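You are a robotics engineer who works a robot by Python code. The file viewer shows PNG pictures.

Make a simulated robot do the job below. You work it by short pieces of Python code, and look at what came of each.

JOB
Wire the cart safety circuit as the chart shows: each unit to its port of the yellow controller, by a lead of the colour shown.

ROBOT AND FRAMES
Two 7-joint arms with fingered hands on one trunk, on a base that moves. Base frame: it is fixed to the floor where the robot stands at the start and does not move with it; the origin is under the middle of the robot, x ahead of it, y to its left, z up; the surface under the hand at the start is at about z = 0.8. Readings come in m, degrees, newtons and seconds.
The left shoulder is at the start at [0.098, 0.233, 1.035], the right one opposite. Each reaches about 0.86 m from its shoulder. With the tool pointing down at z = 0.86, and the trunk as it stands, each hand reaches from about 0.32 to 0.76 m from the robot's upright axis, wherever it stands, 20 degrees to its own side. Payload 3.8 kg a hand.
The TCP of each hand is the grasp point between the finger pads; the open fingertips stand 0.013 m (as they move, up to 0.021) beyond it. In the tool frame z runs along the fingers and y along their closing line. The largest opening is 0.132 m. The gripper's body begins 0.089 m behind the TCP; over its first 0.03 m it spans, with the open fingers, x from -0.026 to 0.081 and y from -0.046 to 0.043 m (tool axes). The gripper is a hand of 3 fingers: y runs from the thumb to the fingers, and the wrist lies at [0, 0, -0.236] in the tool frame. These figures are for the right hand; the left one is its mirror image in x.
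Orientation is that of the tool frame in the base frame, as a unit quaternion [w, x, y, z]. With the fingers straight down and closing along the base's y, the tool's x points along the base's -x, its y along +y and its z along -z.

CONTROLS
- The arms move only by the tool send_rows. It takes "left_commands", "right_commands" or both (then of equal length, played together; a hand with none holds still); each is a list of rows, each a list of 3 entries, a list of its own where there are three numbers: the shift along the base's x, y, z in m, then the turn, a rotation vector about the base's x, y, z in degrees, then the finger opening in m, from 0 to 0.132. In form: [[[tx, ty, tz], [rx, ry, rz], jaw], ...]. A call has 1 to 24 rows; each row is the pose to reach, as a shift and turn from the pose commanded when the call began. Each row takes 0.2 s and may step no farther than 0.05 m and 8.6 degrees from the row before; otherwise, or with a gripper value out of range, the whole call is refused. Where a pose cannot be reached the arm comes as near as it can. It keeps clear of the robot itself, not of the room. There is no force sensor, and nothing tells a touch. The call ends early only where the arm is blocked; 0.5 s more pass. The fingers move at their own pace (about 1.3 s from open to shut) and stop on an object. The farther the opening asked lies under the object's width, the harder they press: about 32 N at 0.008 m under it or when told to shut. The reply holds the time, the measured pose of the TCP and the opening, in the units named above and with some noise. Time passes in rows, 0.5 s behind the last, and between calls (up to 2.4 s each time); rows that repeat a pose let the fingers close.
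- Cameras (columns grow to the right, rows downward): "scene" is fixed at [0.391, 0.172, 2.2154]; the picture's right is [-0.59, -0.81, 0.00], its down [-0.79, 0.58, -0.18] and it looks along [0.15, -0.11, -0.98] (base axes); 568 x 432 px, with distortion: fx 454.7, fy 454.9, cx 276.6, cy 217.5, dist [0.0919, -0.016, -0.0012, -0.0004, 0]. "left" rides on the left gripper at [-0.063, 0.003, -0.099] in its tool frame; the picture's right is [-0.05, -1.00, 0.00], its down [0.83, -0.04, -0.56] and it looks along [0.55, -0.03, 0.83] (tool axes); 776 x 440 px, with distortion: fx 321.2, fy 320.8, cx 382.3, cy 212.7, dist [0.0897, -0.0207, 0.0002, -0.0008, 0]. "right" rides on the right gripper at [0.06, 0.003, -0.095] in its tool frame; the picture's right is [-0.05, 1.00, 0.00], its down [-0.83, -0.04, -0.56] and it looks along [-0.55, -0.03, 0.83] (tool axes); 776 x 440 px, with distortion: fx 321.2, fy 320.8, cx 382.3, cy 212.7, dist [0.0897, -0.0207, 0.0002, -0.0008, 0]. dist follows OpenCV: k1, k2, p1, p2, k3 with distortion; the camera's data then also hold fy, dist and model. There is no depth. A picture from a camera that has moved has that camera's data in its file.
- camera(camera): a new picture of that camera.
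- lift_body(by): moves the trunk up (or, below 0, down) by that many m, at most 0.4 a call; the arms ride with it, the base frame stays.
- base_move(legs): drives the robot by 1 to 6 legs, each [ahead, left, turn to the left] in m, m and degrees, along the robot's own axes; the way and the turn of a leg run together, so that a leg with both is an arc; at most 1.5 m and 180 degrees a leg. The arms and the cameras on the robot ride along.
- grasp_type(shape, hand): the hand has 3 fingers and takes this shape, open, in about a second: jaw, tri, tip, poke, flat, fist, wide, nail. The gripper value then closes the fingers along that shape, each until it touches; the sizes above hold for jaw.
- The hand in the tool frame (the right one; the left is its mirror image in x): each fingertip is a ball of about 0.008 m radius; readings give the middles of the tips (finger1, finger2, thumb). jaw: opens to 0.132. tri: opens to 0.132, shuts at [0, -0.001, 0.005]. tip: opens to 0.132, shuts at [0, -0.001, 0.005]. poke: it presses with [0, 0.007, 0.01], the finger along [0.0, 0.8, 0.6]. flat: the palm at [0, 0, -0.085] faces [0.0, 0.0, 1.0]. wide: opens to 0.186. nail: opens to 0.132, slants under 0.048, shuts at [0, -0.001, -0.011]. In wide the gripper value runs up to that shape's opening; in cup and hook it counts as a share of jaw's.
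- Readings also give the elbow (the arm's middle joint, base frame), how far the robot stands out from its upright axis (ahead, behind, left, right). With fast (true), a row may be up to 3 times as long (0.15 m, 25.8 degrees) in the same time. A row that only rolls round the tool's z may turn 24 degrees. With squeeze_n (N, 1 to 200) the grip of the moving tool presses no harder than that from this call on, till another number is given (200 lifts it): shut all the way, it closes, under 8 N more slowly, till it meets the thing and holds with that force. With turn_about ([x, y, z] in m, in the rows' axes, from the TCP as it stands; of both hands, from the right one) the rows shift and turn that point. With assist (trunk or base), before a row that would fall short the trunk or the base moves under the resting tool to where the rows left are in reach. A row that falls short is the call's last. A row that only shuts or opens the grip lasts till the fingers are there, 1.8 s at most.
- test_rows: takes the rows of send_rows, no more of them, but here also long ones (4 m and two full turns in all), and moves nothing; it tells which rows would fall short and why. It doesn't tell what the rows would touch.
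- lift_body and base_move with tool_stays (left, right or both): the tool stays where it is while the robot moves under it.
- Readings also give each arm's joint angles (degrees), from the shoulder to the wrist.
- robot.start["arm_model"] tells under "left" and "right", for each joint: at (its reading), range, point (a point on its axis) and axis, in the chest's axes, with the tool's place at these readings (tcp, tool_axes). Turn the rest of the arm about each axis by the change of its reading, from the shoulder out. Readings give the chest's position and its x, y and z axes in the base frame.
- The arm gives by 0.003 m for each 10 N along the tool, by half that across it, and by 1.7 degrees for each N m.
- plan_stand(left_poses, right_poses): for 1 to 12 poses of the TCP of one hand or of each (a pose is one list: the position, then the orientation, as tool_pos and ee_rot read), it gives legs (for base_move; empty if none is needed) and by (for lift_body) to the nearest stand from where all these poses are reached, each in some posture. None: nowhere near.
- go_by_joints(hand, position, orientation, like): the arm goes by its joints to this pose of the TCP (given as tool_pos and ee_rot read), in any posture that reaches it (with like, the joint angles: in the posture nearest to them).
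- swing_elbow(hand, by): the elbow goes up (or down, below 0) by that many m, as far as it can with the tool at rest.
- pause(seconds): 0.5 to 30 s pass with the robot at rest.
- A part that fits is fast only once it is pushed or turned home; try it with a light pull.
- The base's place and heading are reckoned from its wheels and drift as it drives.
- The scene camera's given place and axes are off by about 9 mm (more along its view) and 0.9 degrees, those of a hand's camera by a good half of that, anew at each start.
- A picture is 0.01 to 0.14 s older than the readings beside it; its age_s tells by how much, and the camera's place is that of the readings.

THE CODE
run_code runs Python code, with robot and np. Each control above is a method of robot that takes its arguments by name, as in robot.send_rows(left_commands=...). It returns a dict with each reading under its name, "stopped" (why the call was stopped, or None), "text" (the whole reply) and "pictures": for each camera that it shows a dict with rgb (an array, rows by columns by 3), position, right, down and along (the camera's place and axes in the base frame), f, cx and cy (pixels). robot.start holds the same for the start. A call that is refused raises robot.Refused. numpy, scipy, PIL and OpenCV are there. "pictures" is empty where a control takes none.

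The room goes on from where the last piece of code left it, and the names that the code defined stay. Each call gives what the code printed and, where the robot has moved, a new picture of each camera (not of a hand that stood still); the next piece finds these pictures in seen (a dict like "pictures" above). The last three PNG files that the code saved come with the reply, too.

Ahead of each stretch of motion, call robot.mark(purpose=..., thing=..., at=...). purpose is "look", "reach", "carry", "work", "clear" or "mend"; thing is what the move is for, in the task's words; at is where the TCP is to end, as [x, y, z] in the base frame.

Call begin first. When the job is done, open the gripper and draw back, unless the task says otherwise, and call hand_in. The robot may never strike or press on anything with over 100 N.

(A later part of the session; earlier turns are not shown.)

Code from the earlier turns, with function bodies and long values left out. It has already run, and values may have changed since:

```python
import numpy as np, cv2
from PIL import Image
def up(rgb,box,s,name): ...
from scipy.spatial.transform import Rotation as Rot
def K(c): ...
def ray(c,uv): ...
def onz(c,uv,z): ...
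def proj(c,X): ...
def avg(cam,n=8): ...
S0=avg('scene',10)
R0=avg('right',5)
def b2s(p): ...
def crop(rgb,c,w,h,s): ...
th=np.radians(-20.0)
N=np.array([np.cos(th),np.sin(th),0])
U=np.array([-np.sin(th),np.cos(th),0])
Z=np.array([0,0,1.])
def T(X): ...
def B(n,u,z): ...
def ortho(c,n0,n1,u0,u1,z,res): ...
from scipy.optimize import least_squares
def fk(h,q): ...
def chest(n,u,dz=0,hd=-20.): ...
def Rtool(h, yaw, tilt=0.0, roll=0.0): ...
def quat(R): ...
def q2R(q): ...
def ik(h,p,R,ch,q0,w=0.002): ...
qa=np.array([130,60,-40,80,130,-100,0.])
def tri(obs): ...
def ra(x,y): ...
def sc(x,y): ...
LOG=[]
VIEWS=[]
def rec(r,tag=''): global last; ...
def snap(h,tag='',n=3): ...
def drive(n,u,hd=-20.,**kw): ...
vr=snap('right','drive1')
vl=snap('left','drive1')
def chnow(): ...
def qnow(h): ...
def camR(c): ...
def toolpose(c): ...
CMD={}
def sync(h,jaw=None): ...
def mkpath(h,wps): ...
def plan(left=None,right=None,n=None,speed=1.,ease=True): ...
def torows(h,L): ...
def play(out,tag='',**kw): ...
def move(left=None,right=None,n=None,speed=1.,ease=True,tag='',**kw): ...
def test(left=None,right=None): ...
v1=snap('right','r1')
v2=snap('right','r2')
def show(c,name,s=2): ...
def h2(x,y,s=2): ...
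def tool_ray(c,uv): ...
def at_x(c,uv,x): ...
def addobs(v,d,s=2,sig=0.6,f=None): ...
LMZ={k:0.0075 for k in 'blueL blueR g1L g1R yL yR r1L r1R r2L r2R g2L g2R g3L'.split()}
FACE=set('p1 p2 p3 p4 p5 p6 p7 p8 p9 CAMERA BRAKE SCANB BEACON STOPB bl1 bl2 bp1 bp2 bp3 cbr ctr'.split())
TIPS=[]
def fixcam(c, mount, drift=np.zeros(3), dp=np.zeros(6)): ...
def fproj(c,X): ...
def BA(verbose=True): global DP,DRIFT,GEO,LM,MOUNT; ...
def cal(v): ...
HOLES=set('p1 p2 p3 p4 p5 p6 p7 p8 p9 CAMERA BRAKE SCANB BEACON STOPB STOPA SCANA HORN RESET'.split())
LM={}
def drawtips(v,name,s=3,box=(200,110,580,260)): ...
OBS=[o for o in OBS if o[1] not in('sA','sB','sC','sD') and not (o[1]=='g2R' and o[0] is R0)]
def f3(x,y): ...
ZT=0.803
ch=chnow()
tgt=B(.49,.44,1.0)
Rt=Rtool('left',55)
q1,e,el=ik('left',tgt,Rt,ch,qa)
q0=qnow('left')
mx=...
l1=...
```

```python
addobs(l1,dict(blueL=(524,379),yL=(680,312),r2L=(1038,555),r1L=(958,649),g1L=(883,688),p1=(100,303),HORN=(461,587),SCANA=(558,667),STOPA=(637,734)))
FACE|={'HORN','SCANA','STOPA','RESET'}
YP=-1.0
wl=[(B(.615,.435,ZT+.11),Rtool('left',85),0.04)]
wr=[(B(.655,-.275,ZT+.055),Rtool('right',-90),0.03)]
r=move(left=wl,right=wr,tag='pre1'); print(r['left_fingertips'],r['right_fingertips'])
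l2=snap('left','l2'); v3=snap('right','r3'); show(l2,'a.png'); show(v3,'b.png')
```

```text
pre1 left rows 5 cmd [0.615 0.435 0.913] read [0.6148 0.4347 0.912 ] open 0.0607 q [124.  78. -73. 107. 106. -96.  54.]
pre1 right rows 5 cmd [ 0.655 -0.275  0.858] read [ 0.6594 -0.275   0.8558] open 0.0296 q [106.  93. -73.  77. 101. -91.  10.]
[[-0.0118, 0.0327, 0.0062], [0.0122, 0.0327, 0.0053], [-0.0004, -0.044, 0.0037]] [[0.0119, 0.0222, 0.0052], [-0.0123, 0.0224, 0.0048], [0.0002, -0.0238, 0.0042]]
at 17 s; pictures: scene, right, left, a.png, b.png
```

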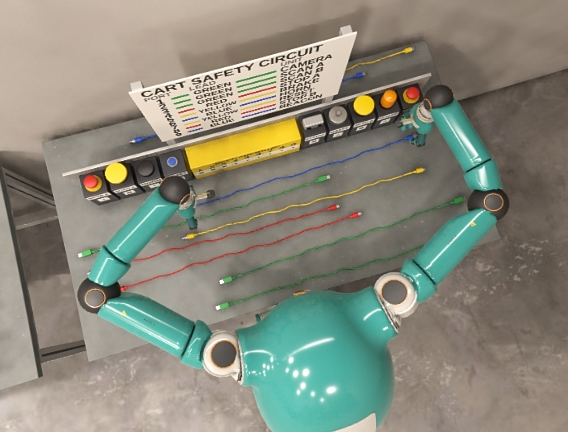

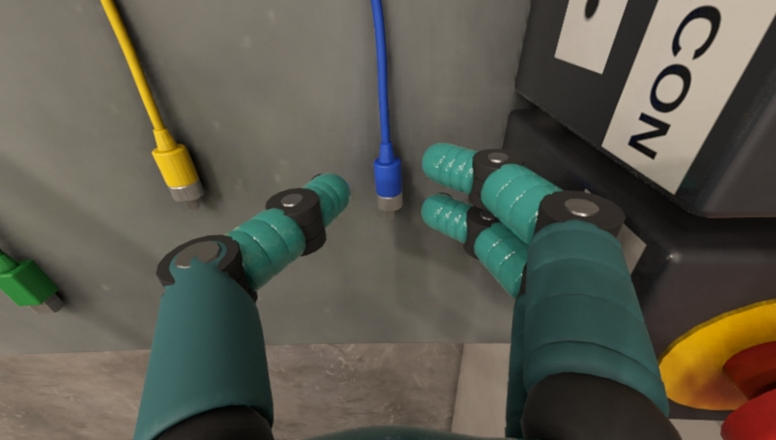

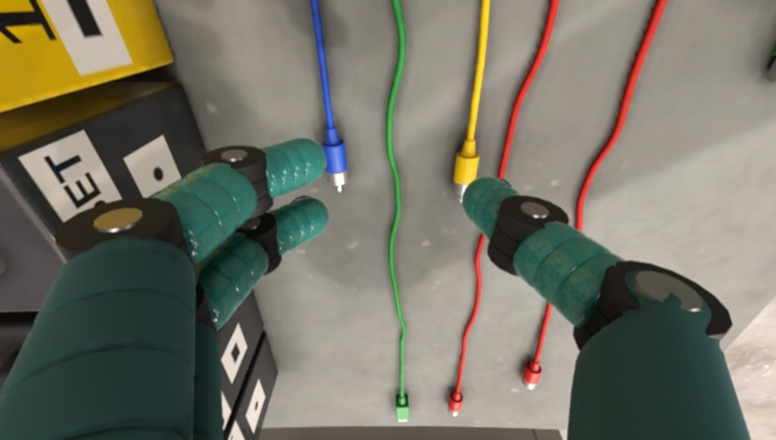

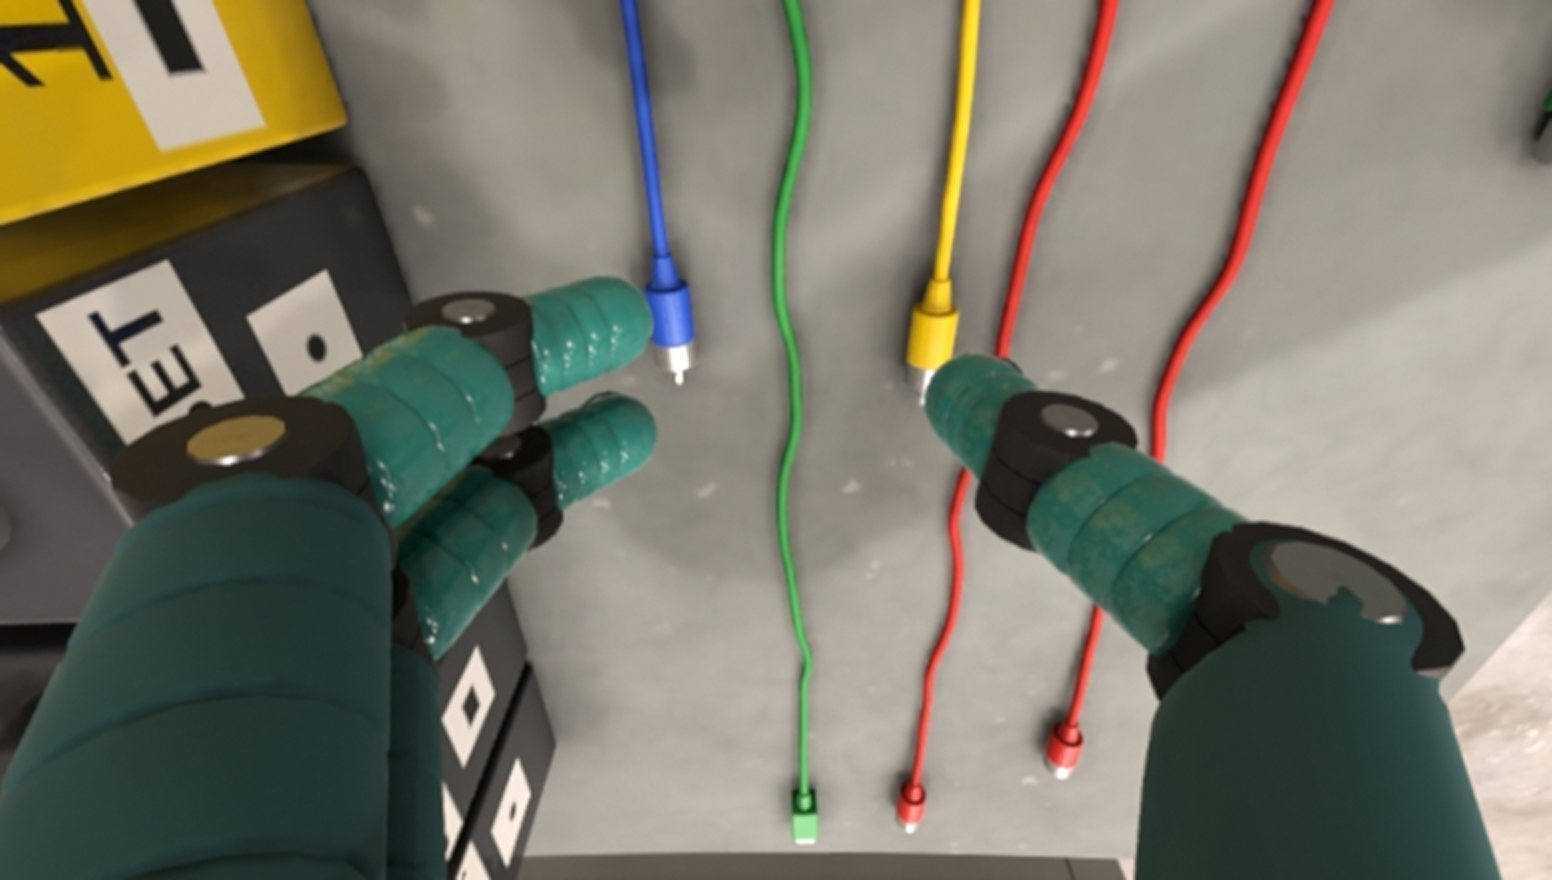

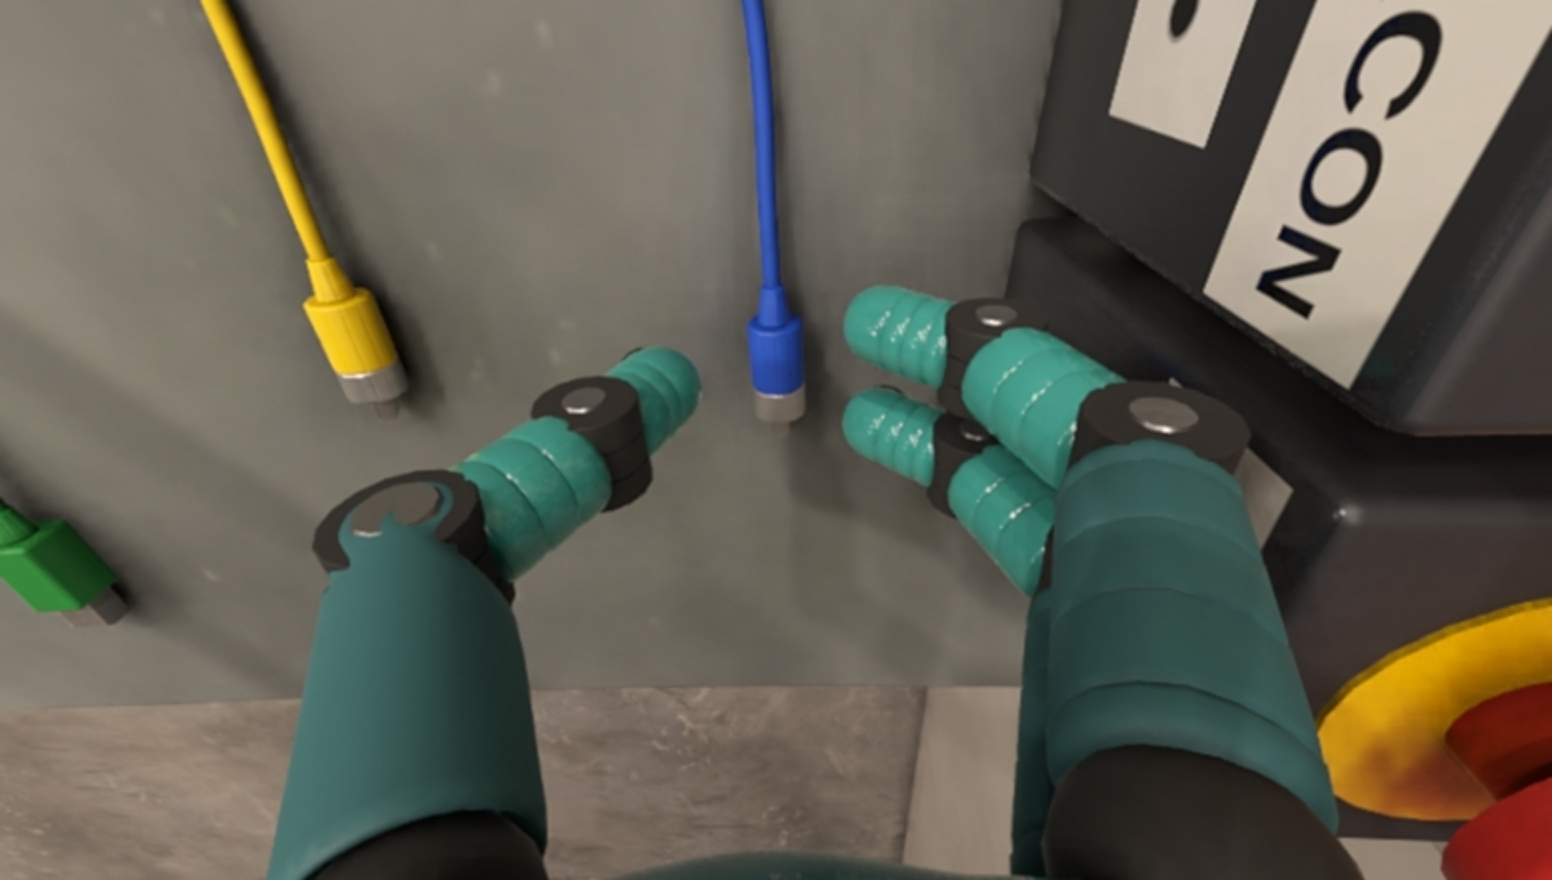

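```python
addobs(l2,dict(blueL=(671,313),yL=(933,337),r2L=(1065,749),r1L=(911,804),g1L=(805,815),RESET=(317,347),SCANA=(471,706),STOPA=(513,810)))
addobs(v3,dict(blueR=(776,355),yR=(352,334),bp3=(1109,115)))
addobs(v3,dict(g2R=(55,564)),sig=2)
for t,p in zip(LOG[l2['log']]['left_fingertips'],[(610,318),(620,430),(966,396)]): TIPS.append((l2,np.array(t),np.array(h2(*p)),3.))
for t,p in zip(LOG[v3['log']]['right_fingertips'],[(884,326),(877,424),(662,385)]): TIPS.append((v3,np.array(t),np.array(h2(*p)),3.))
BA()
for k in ['blueL','blueR','p6','HORN','RESET','SCANA','STOPA','p1','p9','STOPB']: print(k,T(LM[k]))
Image.fromarray(np.vstack([drawtips(v,None,3,(150,110,650,260)) for v in (v3,l2,l1)])).save('a.png')
Image.fromarray(np.hstack([crop(v3['rgb'],(388,178),60,100,8),crop(l2['rgb'],(336,160),60,100,8),crop(v3['rgb'],(178,172),70,100,8)])).save('b.png')
for v in VIEWS: print(v['hand'],v['tag'],(T(toolpose(v)[0]-LOG[v['log']][v['hand']+'_tool_pos'])*1e3).round(1),np.degrees(Rot.from_matrix(toolpose(v)[1]@q2R(LOG[v['log']][v['hand']+'_ee_rot']).T).as_rotvec()).round(2))
```

```text
cost 134.27083370885512 geo [0.8063 0.729  0.0198 0.8555] [0.0014 0.001  0.0022 0.0015] drift {0: array([-0.0041, -0.0015, -0.0073]), 1: array([0., 0., 0.])}
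right [ -0.6   3.1 -18.3] [-0.46 -0.53 -0.09] sd [0.5 0.5 1. ] [0.13 0.12 0.12]
left [-3.   3.2  1.8] [ 0.44  0.13 -0.2 ] sd [1.1 0.8 1.4] [0.16 0.18 0.17]
scene [ 1.2  2.  -7.4] [-0.45  1.08  1.07] sd [5.5 6.  3. ] [0.26 0.24 0.16]
right drive1 rms 0.40 [] [ 0.4 -1.   0.4] [-0.06 -0.11 -0.08]
right start rms 3.63 [('p1', np.float64(16.8)), ('ctr', np.float64(1.4))] [-0.1 -0.  -0.6] [ 0.03  0.02 -0.01]
right r1 rms 0.41 [] [ 0.4 -0.6 -0.9] [0.04 0.04 0.06]
right r2 rms 0.13 [] [-0.7 -0.   0.8] [-0.01  0.03 -0.03]
scene S0 rms 0.57 [] [-0.1  0.   0. ] [-0.01  0.02 -0.03]
left drive1 rms 0.94 [] [0.3 0.2 0.1] [ 0.02 -0.01  0.09]
left l1 rms 0.35 [] [ 0.8  0.4 -1. ] [ 0.    0.03 -0.02]
left l2 rms 0.38 [] [-1.1  1.2 -0.2] [ 0.01  0.02 -0.03]
right r3 rms 0.48 [] [-0.1 -0.1  1.7] [-0.02  0.06  0.01]
blueL [0.6479 0.4619 0.8133]
blueR [ 0.6574 -0.2903  0.8136]
p6 [0.7286 0.1963 0.8555]
HORN [0.7351 0.5293 0.8555]
RESET [0.7337 0.4513 0.8555]
SCANA [0.7367 0.6074 0.8555]
STOPA [0.7381 0.6847 0.8554]
p1 [0.7315 0.3468 0.8557]
p9 [0.7263 0.0859 0.8555]
STOPB [ 0.719  -0.2941  0.8555]
right start [-0.8  2.2 -1.1] [0. 0. 0.]
left start [-0.9 -2.   0.6] [ 0.   -0.   -0.11]
right drive1 [-1.1  1.4 -0.7] [ 0.04  0.09 -0.05]
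left drive1 [-1.2 -1.5  0.3] [ 0.17 -0.05 -0.08]
right r1 [-0.4  0.   2.4] [ 0.13 -0.   -0.02]
right r2 [0.4 1.2 2.7] [-0.1   0.05  0.03]
left l1 [0.7 1.  0.2] [-0.08 -0.11  0.03]
left l2 [0.1 0.5 1.7] [-0.2  -0.17 -0.18]
right r3 [-1.6  0.2  1.9] [ 0.08 -0.02 -0.01]
at 17 s; pictures: a.png, b.png
```

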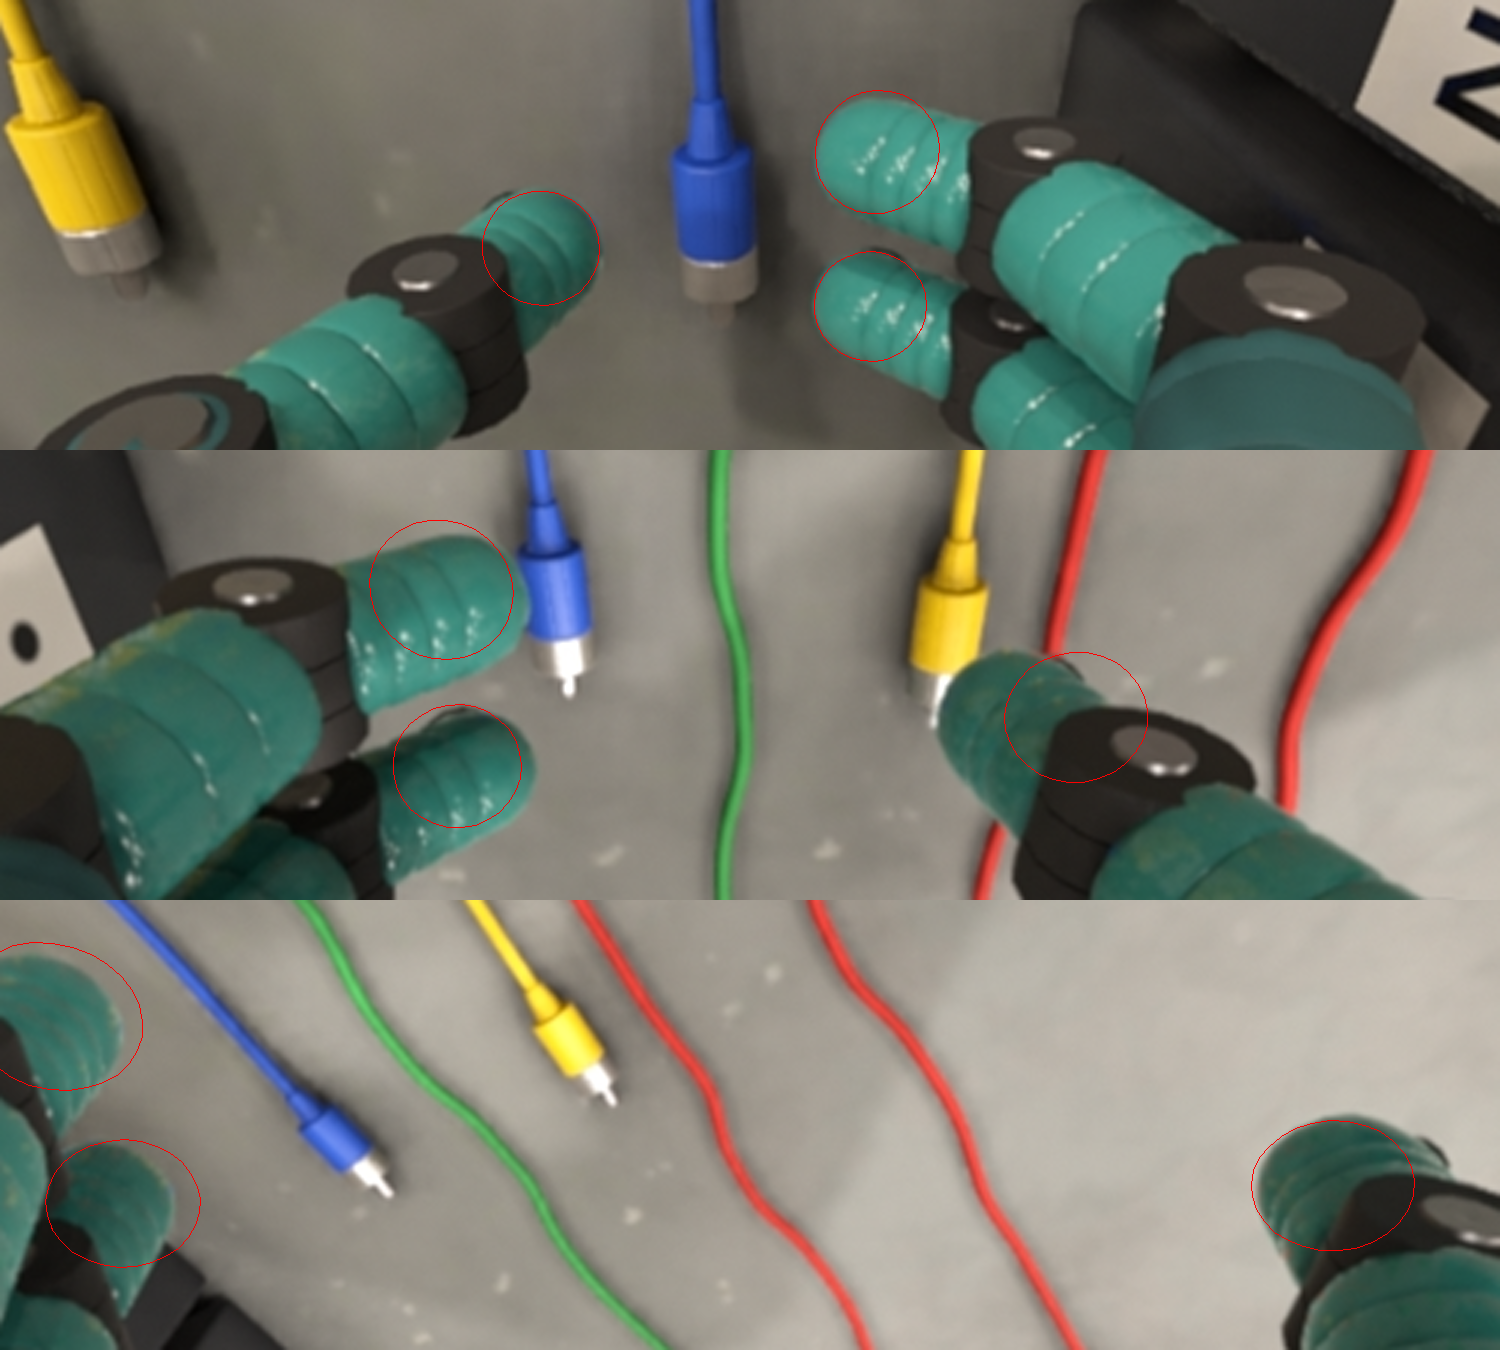

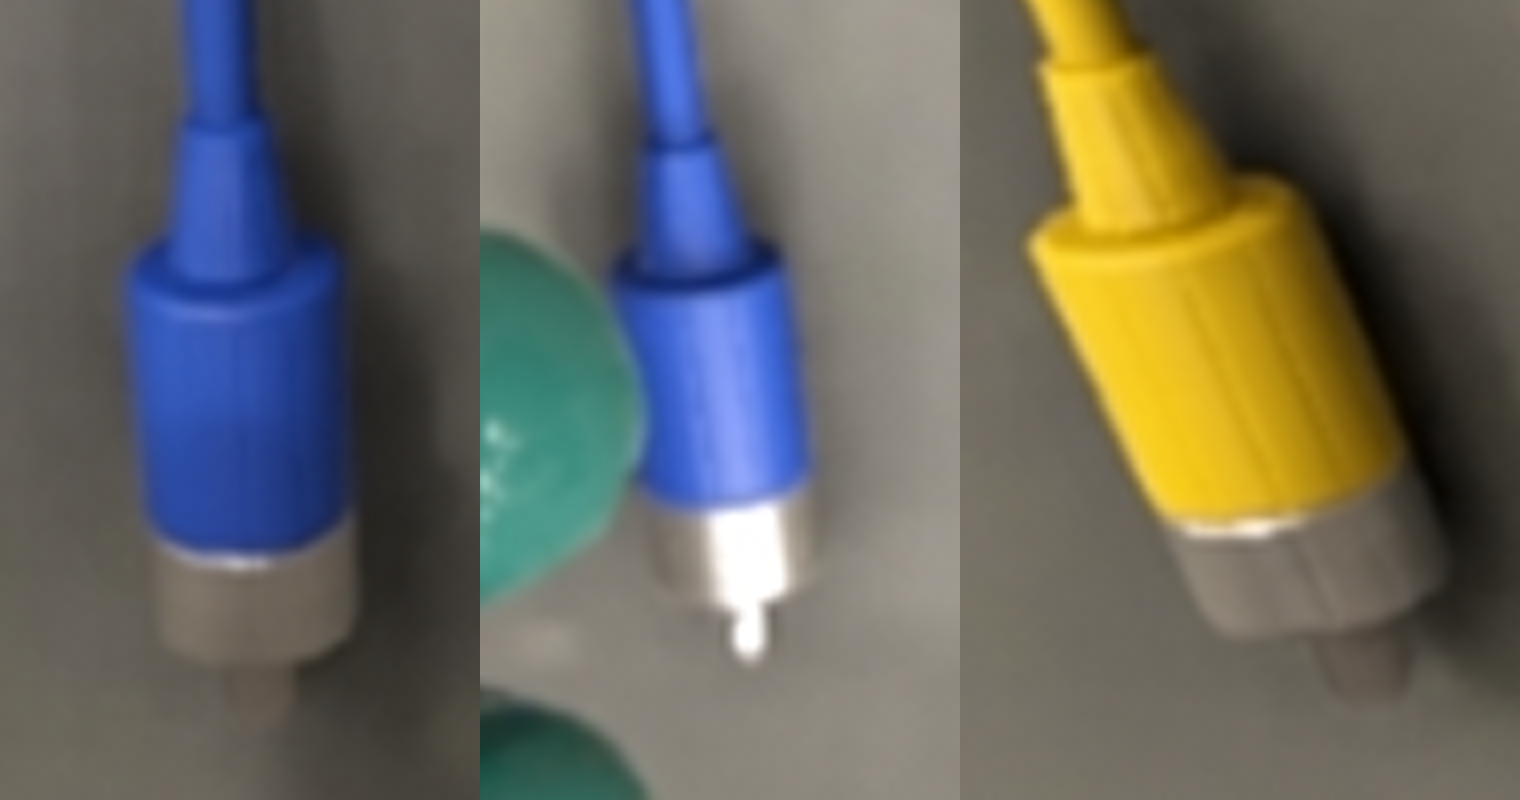

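```python
TIPS=[t for t in TIPS if t[0] is not l2]
OBS=[(o[0],'p2',o[2],o[3]) if (o[0] is l1 and o[1]=='p1') else o for o in OBS]
def f3(x,y): return np.array([150+(x+.5)/3-.5,110+(y%450+.5)/3-.5])
for t,p in zip(LOG[l1['log']]['left_fingertips'],[(35,1024),(98,1203),(1335,1181)]): TIPS.append((l1,np.array(t),f3(*p),4.))
addobs(l2,dict(cbl=(346,122))); LMZ['cbl']=0; FACE.add('cbl'); addobs(S0,dict(cbl=(498,474)),f=lambda x,y:b2s([(x,y)])[0])
BA()
for k in ['blueL','blueR','p6','HORN','RESET','SCANA','STOPA','p1','p2','p9','STOPB','cbl']: print(k,T(LM[k]))
zt=GEO[0]
def cp(c,w,h,s,x,y): return np.array([int(c[0]-w//2)+(x+.5)/s-.5,int(c[1]-h//2)+(y+.5)/s-.5])
c=cal(v3); g=lambda x,y,z: T(onz(c,[cp((388,178),60,100,8,x,y)],zt+z))[0]
for nm,a in [('relief rear top',(225,128,.010)),('body rear top',(232,312,.0143)),('body front top',(243,554,.0143)),('collar front top',(250,668,.0137)),('pin tip',(258,735,.008)),('bl',(129,290,.0072)),('br',(346,280,.0072)),('cl',(158,600,.0072)),('cr',(358,590,.0072)),('pl',(225,690,.0072)),('pr',(297,690,.0072)),('rl',(168,250,.0072)),('rr',(292,240,.0072)),('cabl',(186,50,.006)),('cabr',(254,50,.006))]: print(nm,g(*a)*1e3)
c=cal(l2); g=lambda x,y,z: T(onz(c,[cp((336,160),60,100,8,x-480,y)],zt+z))[0]
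for nm,a in [('relief rear top',(678,148,.010)),('body rear top',(700,290,.0143)),('body front top',(735,508,.0143)),('collar front top',(745,607,.0137)),('pin tip',(750,663,.008)),('bl',(613,280,.0072)),('br',(783,262,.0072))]: print(nm,g(*a)*1e3)
```

```text
cost 54.01134684944361 geo [0.8041 0.73   0.0198 0.8528] [0.0012 0.0009 0.002  0.0013] drift {0: array([-0.005 , -0.0012, -0.0073]), 1: array([0., 0., 0.])}
right [ -0.3   2.8 -17.2] [-0.44 -0.56 -0.1 ] sd [0.5 0.5 0.9] [0.12 0.12 0.11]
left [-1.5  2.8  3.9] [ 0.48 -0.04 -0.14] sd [0.9 0.9 0.9] [0.16 0.18 0.15]
scene [-0.9  1.7 -7.3] [-0.48  1.16  1.04] sd [5.4 6.  2.9] [0.26 0.24 0.16]
right drive1 rms 0.39 [] [ 0.1 -0.6  0.2] [-0.06 -0.08 -0.06]
right start rms 0.53 [('ctr', np.float64(1.3))] [-0.1 -0.  -0.7] [ 0.04  0.01 -0.01]
right r1 rms 0.39 [] [ 0.3 -0.4 -1.2] [0.05 0.06 0.06]
right r2 rms 0.14 [] [-0.5  0.1  0.4] [-0.    0.02 -0.03]
scene S0 rms 0.59 [] [-0.  0.  0.] [-0.01  0.02 -0.03]
left drive1 rms 1.03 [] [0.6 0.8 0. ] [ 0.05 -0.03  0.08]
left l1 rms 0.34 [] [ 0.  -0.1 -0.2] [-0.01  0.03 -0.04]
left l2 rms 0.38 [] [-0.6  0.3  0.2] [ 0.01  0.03 -0.03]
right r3 rms 0.43 [] [ 0.2 -0.1  1.2] [-0.01  0.04  0.  ]
blueL [0.6478 0.4621 0.8111]
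blueR [ 0.6578 -0.2909  0.8115]
p6 [0.7296 0.1972 0.8528]
HORN [0.7362 0.5298 0.8528]
RESET [0.7345 0.4518 0.8527]
SCANA [0.7377 0.6087 0.8528]
STOPA [0.7392 0.6863 0.8528]
p1 [0.7332 0.3824 0.8528]
p2 [0.7326 0.3458 0.8528]
p9 [0.7273 0.0865 0.8528]
STOPB [ 0.72   -0.295   0.8528]
cbl [0.7338 0.405  0.8041]
relief rear top [ 657.5837 -270.3234  814.0978]
body rear top [ 657.541  -281.093   818.3978]
body front top [ 657.4298 -299.3322  818.3978]
collar front top [ 657.483  -309.1333  817.7978]
pin tip [ 657.6578 -318.9226  812.0978]
bl [ 650.4799 -282.5209  811.2978]
br [ 665.103  -282.4851  811.2978]
cl [ 650.8622 -307.1749  811.2978]
cr [ 665.4233 -306.974   811.2978]
pl [ 655.3518 -315.2847  811.2978]
pr [ 660.7108 -315.5206  811.2978]
rl [ 653.2882 -279.7437  811.2978]
rr [ 661.5802 -279.4226  811.2978]
cabl [ 655.2337 -266.5619  810.0978]
cabr [ 659.5889 -266.7756  810.0978]
relief rear top [648.0905 441.7962 814.0978]
body rear top [647.0529 451.6643 818.3978]
body front top [646.4682 470.5811 818.3978]
collar front top [646.7726 480.1738 817.7978]
pin tip [647.9431 488.8432 812.0978]
bl [655.2369 453.3835 811.2978]
br [641.3166 452.238  811.2978]
at 17 s; pictures: none, as the robot has not moved
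```

```python
from scipy.ndimage import map_coordinates, gaussian_filter, gaussian_filter1d
DIM={'rca':dict(r=.0070,x0=-.028,x1=-.0097,pin=.0097,rp=.0024),'box':dict(w=.0075,h=.0070,x0=-.026,x1=0.,pin=.009,nw=.006,nh=.0035)}
def kind(col): return 'box' if col=='green' else 'rca'
def chroma(rgb,col):
    r,g,b=[rgb[...,i].astype(float) for i in range(3)]
    return {'blue':b-np.maximum(g,r),'red':r-np.maximum(g,b),'yellow':np.minimum(r,g)-b,'green':g-np.maximum(b,r)}[col]
def Rplug(yaw,pitch=0.,roll=0.): return Rot.from_euler('ZYX',[np.degrees(th)+yaw,-pitch,roll],degrees=True).as_matrix()
def medges(k,cpos,p,R,d=None):
    d=d or DIM[k]; o=R.T@(cpos-p); P=[]; D=[]
    if k=='rca':
        up_=np.array([0,o[1],o[2]]); L=np.linalg.norm(up_); up_/=L; sd=np.cross([1,0,0],up_); ex=np.array([1.,0,0]); r=d['r']; q=r/L
        for s in(-1,1):
            for x in np.linspace(d['x0']+.001,d['x1']-.001,9): P.append(ex*x+r*(s*sd*np.sqrt(1-q*q)+up_*q)); D.append(s*sd)
            for x in np.linspace(-.037,-.033,3): P.append(ex*x+s*sd*(0.0029+(x+.0385)*.105)); D.append(s*sd)
        def arc(x,angs,sg):
            for a in np.radians(angs):
                e=np.cos(a)*up_+np.sin(a)*sd; t=-np.sin(a)*up_+np.cos(a)*sd; X=ex*x+r*e
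                nrm=np.cross(t,X-o); nrm/=np.linalg.norm(nrm); P.append(X); D.append(nrm*np.sign(nrm[0])*sg)
        arc(d['x1'],np.linspace(-55,55,11),1)
        arc(d['x0'],[-125,-118,118,125] if o[0]<d['x0'] else [-55,-48,48,55],-1)
    else:
        V=np.array([[x,y,z] for x in(d['x0'],d['x1']) for y in(-d['w'],d['w']) for z in(-d['h'],d['h'])]); ce=V.mean(0)
        for i in range(8):
            for b in(1,2,4):
                if i&b: continue
                ax={4:0,2:1,1:2}[b]; fs=[]
                for a in range(3):
                    if a!=ax: n_=np.zeros(3); n_[a]=np.sign(V[i,a]-ce[a]); fs.append(n_@(o-V[i])>0)
                if fs[0]==fs[1]: continue
                for t in np.linspace(.15,.85,8):
                    X=V[i]*(1-t)+V[i+b]*t
                    if ax==1 and X[0]<ce[0] and abs(X[1])<.0045: continue
                    nrm=np.cross(V[i+b]-V[i],X-o); nrm/=np.linalg.norm(nrm); P.append(X); D.append(nrm*np.sign(nrm@(X-ce)))
        for s in(-1,1):
            up_=np.array([0,o[1],o[2]]); up_/=np.linalg.norm(up_); sd=np.cross([1,0,0],up_)
            for x in np.linspace(d['x0']-.009,d['x0']-.006,3): P.append(np.array([x,0,0])+s*sd*.0031); D.append(s*sd)
    return p+np.array(P)@R.T,np.array(D)@R.T
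def edgefind(I,c,P,D,w):
    a=fproj(c,P); n=fproj(c,P+D*1e-4)-a; n/=np.linalg.norm(n,axis=1,keepdims=True)
    t=np.arange(-w-2,w+2.01,.25); S=a[:,None]+n[:,None]*t[None,:,None]
    pr=map_coordinates(I,[S[...,1],S[...,0]],order=1,mode='nearest'); g=-gaussian_filter1d(pr,3,axis=1,order=1)*4
    g2=np.where(np.abs(t)<=w,g,-1e9); i=g2.argmax(1); ar=np.arange(len(P)); y0,y1,y2=g[ar,i-1],g[ar,i],g[ar,i+1]
    off=t[i]+.25*np.clip((y0-y2)/(2*(y0-2*y1+y2)-1e-9),-.5,.5)
    return a+n*off[:,None],n,y1
def fitplug(c,col,posefn,x0,prior=None,ws=(7,4,2.5,2)):
    I=chroma(c['rgb'],col); k=kind(col); x=np.array(x0,float)
    for w in ws:
        P,D=medges(k,c['position'],*posefn(x)); E,n,g=edgefind(I,c,P,D,w); wt=np.clip(g/np.percentile(g,60),0,1)**1.0
        p0,R0_=posefn(x); Pl=(P-p0)@R0_
        def f(y):
            p,R=posefn(y); r=((fproj(c,p+Pl@R.T)-E)*n).sum(1)*wt/0.35
            return np.r_[r,prior(y)] if prior else r
        s=least_squares(f,x,loss='soft_l1',f_scale=1.); x=s.x
    return x,dict(rms=float(np.sqrt(np.mean(s.fun[:len(E)]**2))*.35),E=E,wt=wt)
def wire(k):
    d=DIM[k]; L=[]
    if k=='rca':
        an=np.linspace(0,2*np.pi,25)
        for x,r in((d['x0'],d['r']),(d['x1'],d['r']),(0,d['r']),(d['pin'],d['rp'])): L.append(np.c_[np.full(25,x),r*np.cos(an),r*np.sin(an)])
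        for s in(-1,1): L.append(np.array([[d['x0'],s*d['r'],0],[0,s*d['r'],0]])); L.append(np.array([[0,s*d['rp'],0],[d['pin'],s*d['rp'],0]]))
    else:
        for xa,xb,w,h in((d['x0'],d['x1'],d['w'],d['h']),(0,d['pin'],d['nw'],d['nh'])):
            sq=np.array([[-w,-h],[w,-h],[w,h],[-w,h],[-w,-h]])
            for x in(xa,xb): L.append(np.c_[np.full(5,x),sq])
            for q in sq[:4]: L.append(np.array([[xa,*q],[xb,*q]]))
    return L
def overlay(c,lines,centre,w=100,h=130,s=6,pts=None,rgb=None):
    im=crop(c['rgb'] if rgb is None else rgb,centre,w,h,s); o=np.array([int(centre[0]-w//2),int(centre[1]-h//2)])
    for L in lines:
        col=(255,0,255)
        if isinstance(L,tuple): L,col=L
        cv2.polylines(im,[np.int32(((fproj(c,L)-o+.5)*s-.5)*16)],False,col,1,cv2.LINE_AA,4)
    if pts is not None:
        for q in pts: cv2.circle(im,tuple(np.int32((q-o+.5)*s-.5)),2,(0,255,255),-1)
    return im
def pwire(k,p,R): return [p+L@R.T for L in wire(k)]
def ontable(c,col,guess,yaw,zt,rad=0.025):
    # guess: body centre; returns pose of the plug's shoulder
    k=kind(col); d=DIM[k]; hz=d.get('r',d.get('h')); I=chroma(c['rgb'],col); a=fproj(c,guess)[0]; sc_=c['f']/np.linalg.norm(guess-c['position'])
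    J=gaussian_filter(np.clip(I,0,None),0.0045*sc_); yy,xx=np.mgrid[:I.shape[0],:I.shape[1]]
    J=J*(np.hypot(xx-a[0],yy-a[1])<rad*sc_); y,x=np.unravel_index(J.argmax(),J.shape); X=onz(c,[(x,y)],zt+hz)[0]
    best=None
    for dy in(0,-15,15,-30,30):
        p=X-Rplug(yaw+dy)[:,0]*((d['x0']+d['x1'])/2-.001); t=T(p)
        fn=lambda x:(B(x[0]*1e-3,x[1]*1e-3,zt+hz),Rplug(x[2]))
        x,info=fitplug(c,col,fn,[t[0]*1e3,t[1]*1e3,yaw+dy]); P,D=medges(k,c['position'],*fn(x)); sc2=edgefind(I,c,P,D,.3)[2].clip(0,None).mean()
        if best is None or sc2>best[0]: best=(sc2,x,info)
    _,x,info=best; p,R=fn(x)
    return p,x[2],info,overlay(c,pwire(k,p,R),fproj(c,p-R[:,0]*.014)[0],pts=info['E'],w=int(0.045*sc_),h=int(0.06*sc_),s=6)
def hcat(ims):
    H=max(i.shape[0] for i in ims); return np.hstack([np.pad(i,((0,H-i.shape[0]),(0,6),(0,0))) for i in ims])
def save(ims,name='a.png'): Image.fromarray(hcat(ims)).save(name)
ims=[]
for v,k,yaw in((v3,'blueR',-90),(v2,'blueR',-90),(l2,'blueL',90),(l1,'blueL',90)):
    p,y,info,im=ontable(cal(v),'blue',LM[k],yaw,zt); print(k,T(p),y,info['rms']); ims.append(im)
save(ims)
```

```text
blueR [ 0.6575 -0.3095  0.8111] -89.66936232095797 0.31412168341815144
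blueR [ 0.6578 -0.3092  0.8111] -89.44780010856873 0.18092985951063936
blueL [0.6476 0.4806 0.8111] 91.22228149061314 0.457725649450113
blueL [0.648  0.481  0.8111] 90.35149727142655 0.16839265223894326
at 17 s; pictures: a.png
```

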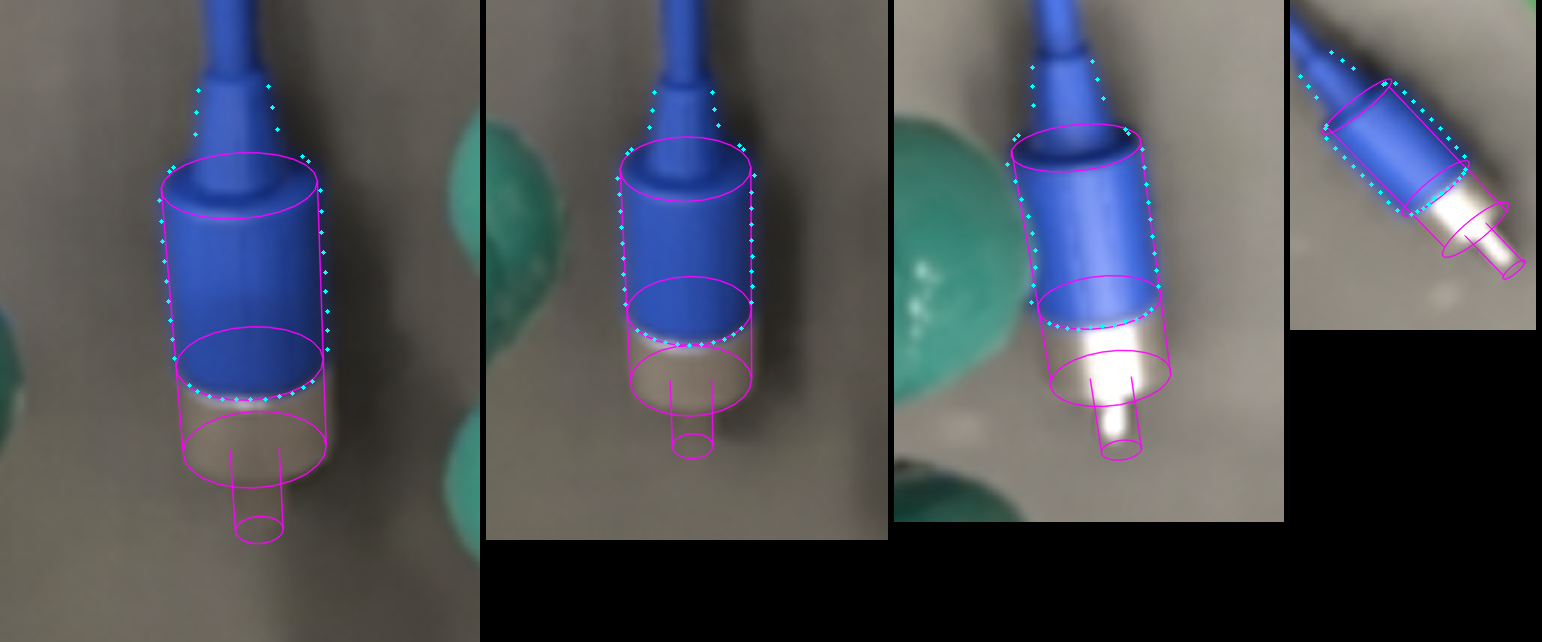

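```python
DIM['rca']['r']=.0072
def truepose(v):
    p,R=toolpose(v); d=v.get('dp',np.zeros(6)); return p+d[:3],Rot.from_rotvec(d[3:]).as_matrix()@R
def tcam(v):
    # calibrated camera in the tool frame
    c=fixcam(v,MOUNT[v['hand']]); p,R=toolpose(v); d=dict(c)
    d.update(position=R.T@(c['position']-p),right=R.T@c['right'],down=R.T@c['down'],along=R.T@c['along']); return d
def atx(v,uv,x):
    c=tcam(v); d=ray(c,[uv])[0]; o=c['position']; return ((o+d*(x-o[0])/d[0])*1e3).round(1)
print(tcam(v3)['position'],tcam(l2)['position'])
for nm,uv,x in [('f1 DIP',(997,315),.021),('f1 DIP out',(1045,318),.020),('f1 PIP',(1163,414),.023),('f1 PIP out',(1248,425),.022),('f1 PIP in',(1080,410),.022),('f2 DIP',(975,432),-.003),('th DIP',(583,401),.009),('th DIP out',(532,408),.008),('th PIP',(395,510),.011),('th PIP out',(315,535),.010),('MCP out',(1360,878),.02),('MCP in',(1045,830),.02)]: print(nm,atx(v3,h2(*uv),x))
print(T(truepose(v3)[0]),T(CMD['right'][0]),T(truepose(l2)[0]),T(CMD['left'][0]))
```

```text
[ 0.0672  0.0031 -0.1108] [-0.0584  0.0042 -0.0973]
f1 DIP [ 21.   37.1 -13.5]
f1 DIP out [ 20.   44.8 -13.5]
f1 PIP [ 23.   46.  -46.5]
f1 PIP out [ 22.   54.5 -47.9]
f1 PIP in [ 22.   38.3 -43.5]
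f2 DIP [ -3.   37.1 -12.1]
th DIP [  9.  -33.  -14.8]
th DIP out [  8.  -42.2 -14.9]
th PIP [ 11.  -50.3 -44.4]
th PIP out [ 10.  -59.3 -47.5]
MCP out [ 20.   35.7 -91.7]
MCP in [ 20.   18.5 -89.4]
[ 0.6581 -0.2749  0.8589] [ 0.655 -0.275  0.858] [0.6142 0.4353 0.914 ] [0.615 0.435 0.913]
at 17 s; pictures: none, as the robot has not moved
```

```python
TILT=6.; SG=0.0215
def grasp_pose(h,psh,yaw,zt,over=0.0005,sg=None,tilt=None,hgt=0.008,roll=0.):
    tilt=TILT if tilt is None else tilt; R=Rtool(h,yaw,tilt,roll); f=Rplug(yaw)[:,0]
    G=psh-f*(sg or SG); G[2]=zt+hgt+0.012*np.sin(np.radians(tilt))-over
    return G-R@[0,-0.0005,0.005],R
def tocmd(h,v,p,R):
    pt,Rt=truepose(v); return CMD[h][0]+(p-pt),R@Rt.T@CMD[h][1]
W={}
for h,v,k,yaw in(('right',v3,'blueR',-90),('left',l2,'blueL',90)):
    p,y,info,im=ontable(cal(v),'blue',LM[k],yaw,zt)
    if h=='left': y=90.6
    pc,Rc=tocmd(h,v,*grasp_pose(h,p,y,zt)); print(h,T(pc))
    W[h]=[(pc+Z*.03,Rc,0.028),(pc+Z*.004,Rc,0.028)]
r=move(left=W['left'],right=W['right'],speed=.6,tag='down1'); print(r['left_fingertips'],r['right_fingertips'])
l3=snap('left','l3'); v4=snap('right','r4')
def relplug(v,col,R_true=None,guess=None,z0=None,freez=True):
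    c=cal(v); p,R=truepose(v); f=R[:,0]*(1 if v['hand']=='left' else -1); yaw=np.degrees(np.arctan2(f@U,f@N))
    g=p+f*0.003; g[2]=zt+.007
    ps,y,info,im=ontable(c,col,g,yaw,zt); t=T(ps)*1e3
    x,i2=fitplug(c,col,lambda x:(B(*x[:3])*1e-3,Rplug(x[3])),[*t,y],ws=(2.5,2))
    return ps,y,x,im
ims=[]
for v in(l3,v4):
    ps,y,x,im=relplug(v,'blue'); p,R=truepose(v); print(v['hand'],T(ps),y,x,'tool',T(p),'in tool',(R.T@(ps-p)*1e3).round(1)); ims+=[im,drawtips(v,None,4,(300,120,470,270))]
save(ims[:2],'a.png'); save(ims[2:],'b.png')
```

```text
right [ 0.6549 -0.2874  0.8169]
left [0.6493 0.4581 0.8168]
down1 left rows 5 cmd [0.6493 0.4581 0.8208] read [0.6487 0.4593 0.8208] open 0.0256 q [115.  73. -80. 102.  94. -90.  56.]
down1 right rows 5 cmd [ 0.6549 -0.2874  0.8209] read [ 0.6578 -0.2874  0.8162] open 0.0291 q [102.  93. -75.  81.  95. -86.  13.]
[[-0.0115, 0.0209, 0.0054], [0.012, 0.0209, 0.006], [0.0003, -0.023, 0.0042]] [[0.0119, 0.0222, 0.0052], [-0.0123, 0.0224, 0.0048], [0.0002, -0.0233, 0.004]]
left [0.6484 0.4796 0.8113] 90.579052807435 [648.4283 479.7699 811.119   90.5382] tool [0.648  0.4584 0.8211] in tool [20.   0.7 12. ]
right [ 0.6591 -0.309   0.8113] -89.14630652538813 [ 659.1084 -309.4285  810.7396  -89.1738] tool [ 0.658  -0.2876  0.8194] in tool [-20.4   0.9  10.3]
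at 19 s; pictures: scene, right, left, a.png, b.png
```

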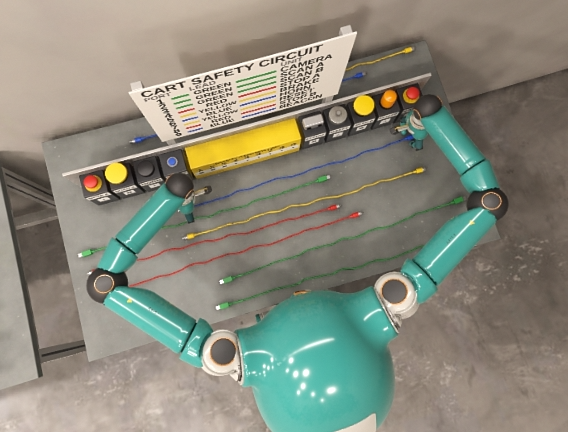

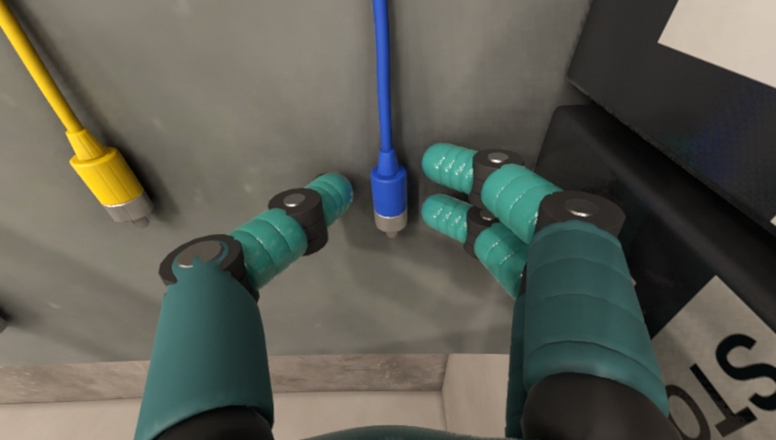

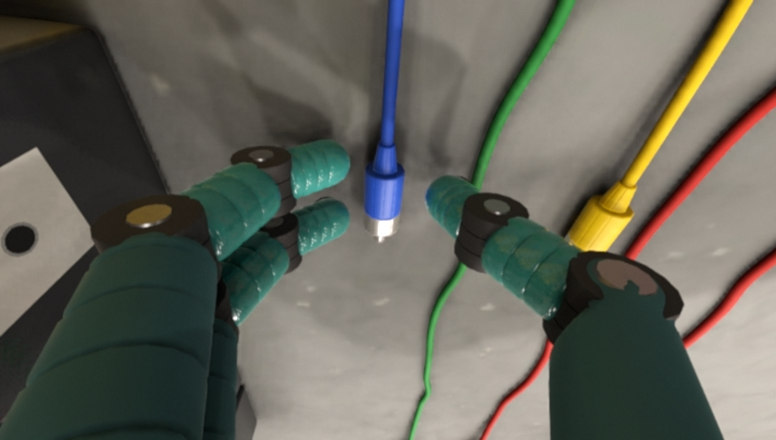

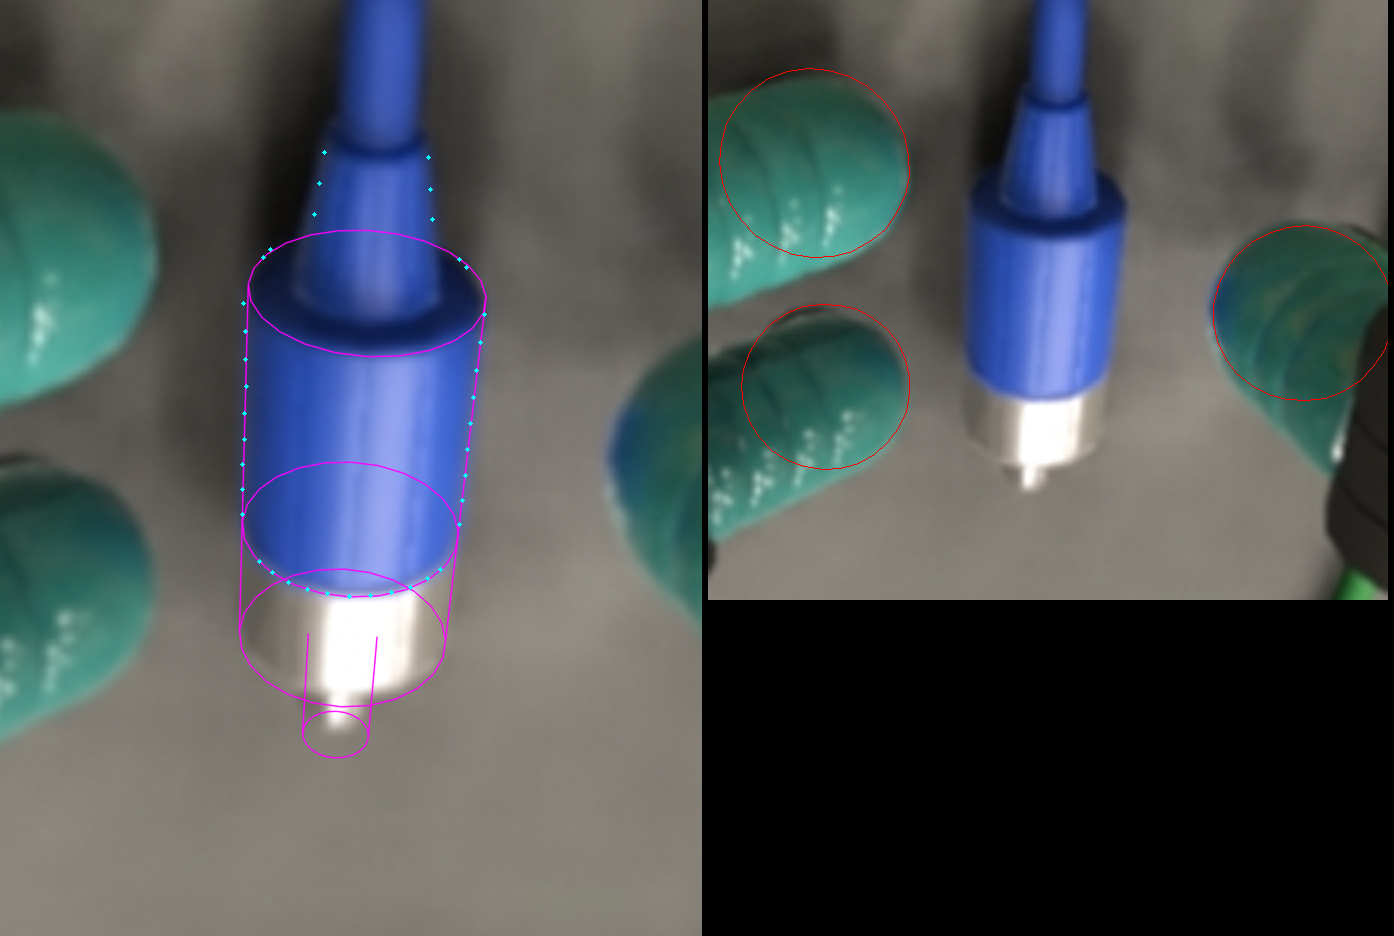

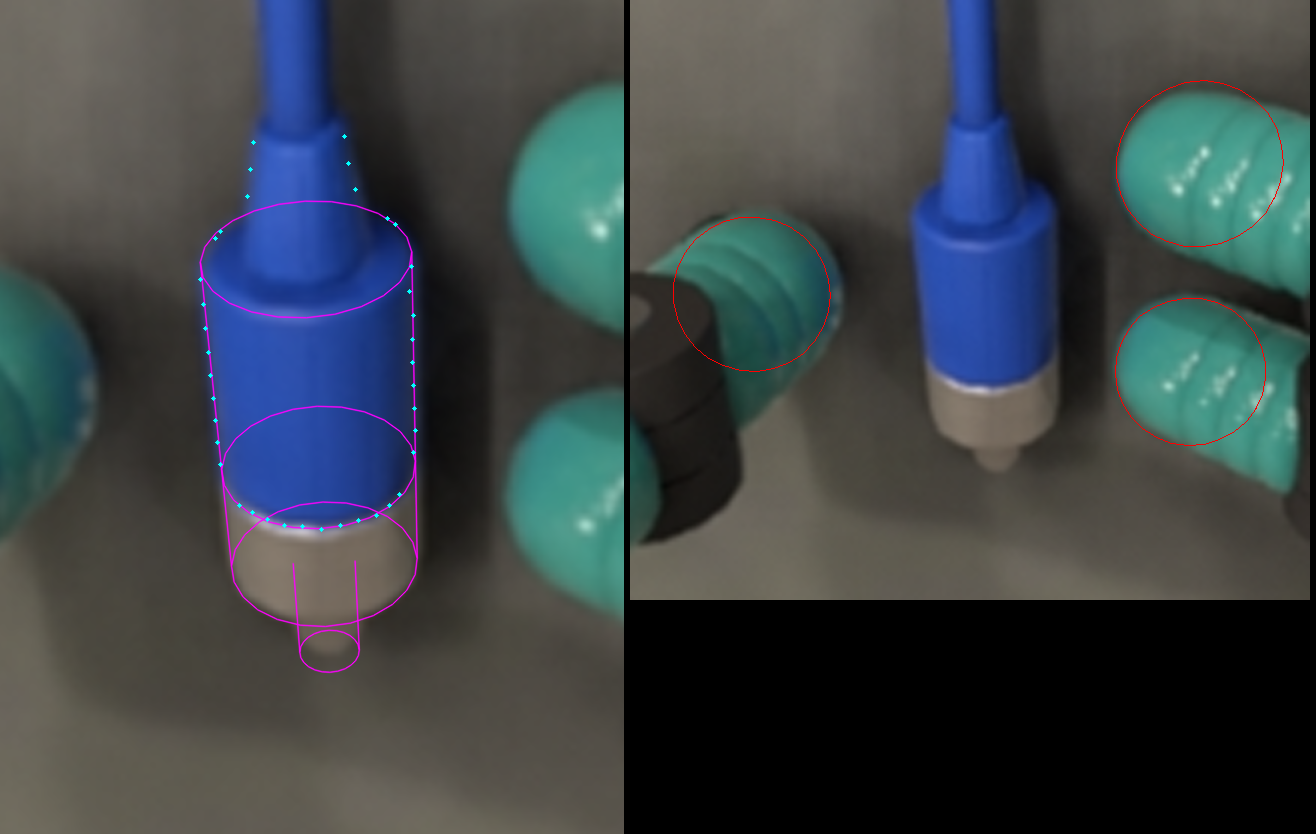

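```python
W={}
for v in(l3,v4):
    h=v['hand']; ps,y,x,im=relplug(v,'blue'); pc,Rc=tocmd(h,v,*grasp_pose(h,ps,y,zt,over=0.001)); print(h,T(pc-CMD[h][0])*1e3)
    W[h]=[[pc,Rc,0.028],[pc,Rc,0.0],[pc,Rc,0.0]]
r=play(W,'close1',squeeze_n=20); print(r['left_fingertips'],r['right_fingertips'])
l4=snap('left','l4'); v5=snap('right','r5')
ims=[]
for v in(l4,v5):
    ps,y,x,im=relplug(v,'blue'); p,R=truepose(v); print(v['hand'],T(ps),y,x,'tool',T(p),'in tool',(R.T@(ps-p)*1e3).round(1)); ims+=[im,drawtips(v,None,4,(300,120,470,270))]
save(ims[:2],'a.png'); save(ims[2:],'b.png')
```

```text
left [ 1.1803 -0.8343 -3.8041]
right [ 1.2685  0.6239 -2.0613]
close1 left rows 3 cmd [0.6505 0.4573 0.817 ] read [0.6506 0.456  0.8165] open 0.0059 q [115.  72. -80. 102.  94. -90.  56.]
close1 right rows 3 cmd [ 0.6562 -0.2868  0.8188] read [ 0.659  -0.2861  0.8161] open 0.0084 q [102.  92. -75.  81.  94. -86.  13.]
[[-0.0129, 0.0108, 0.0046], [0.0115, 0.0122, 0.0056], [-0.0002, -0.0098, 0.0028]] [[0.0118, 0.0121, 0.0053], [-0.0128, 0.0129, 0.0058], [0.0007, -0.0099, 0.0031]]
left [0.6507 0.48   0.8113] 94.5967793545289 [650.2679 483.4743 807.3323  94.6405] tool [0.6513 0.4568 0.8187] in tool [22.3 -0.3  9.8]
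right [ 0.6601 -0.3079  0.8113] -93.10585586728169 [ 660.1575 -314.1115  804.1433  -91.8959] tool [ 0.6597 -0.286   0.8184] in tool [-21.    0.3   9.4]
at 21 s; pictures: scene, right, left, a.png, b.png
```

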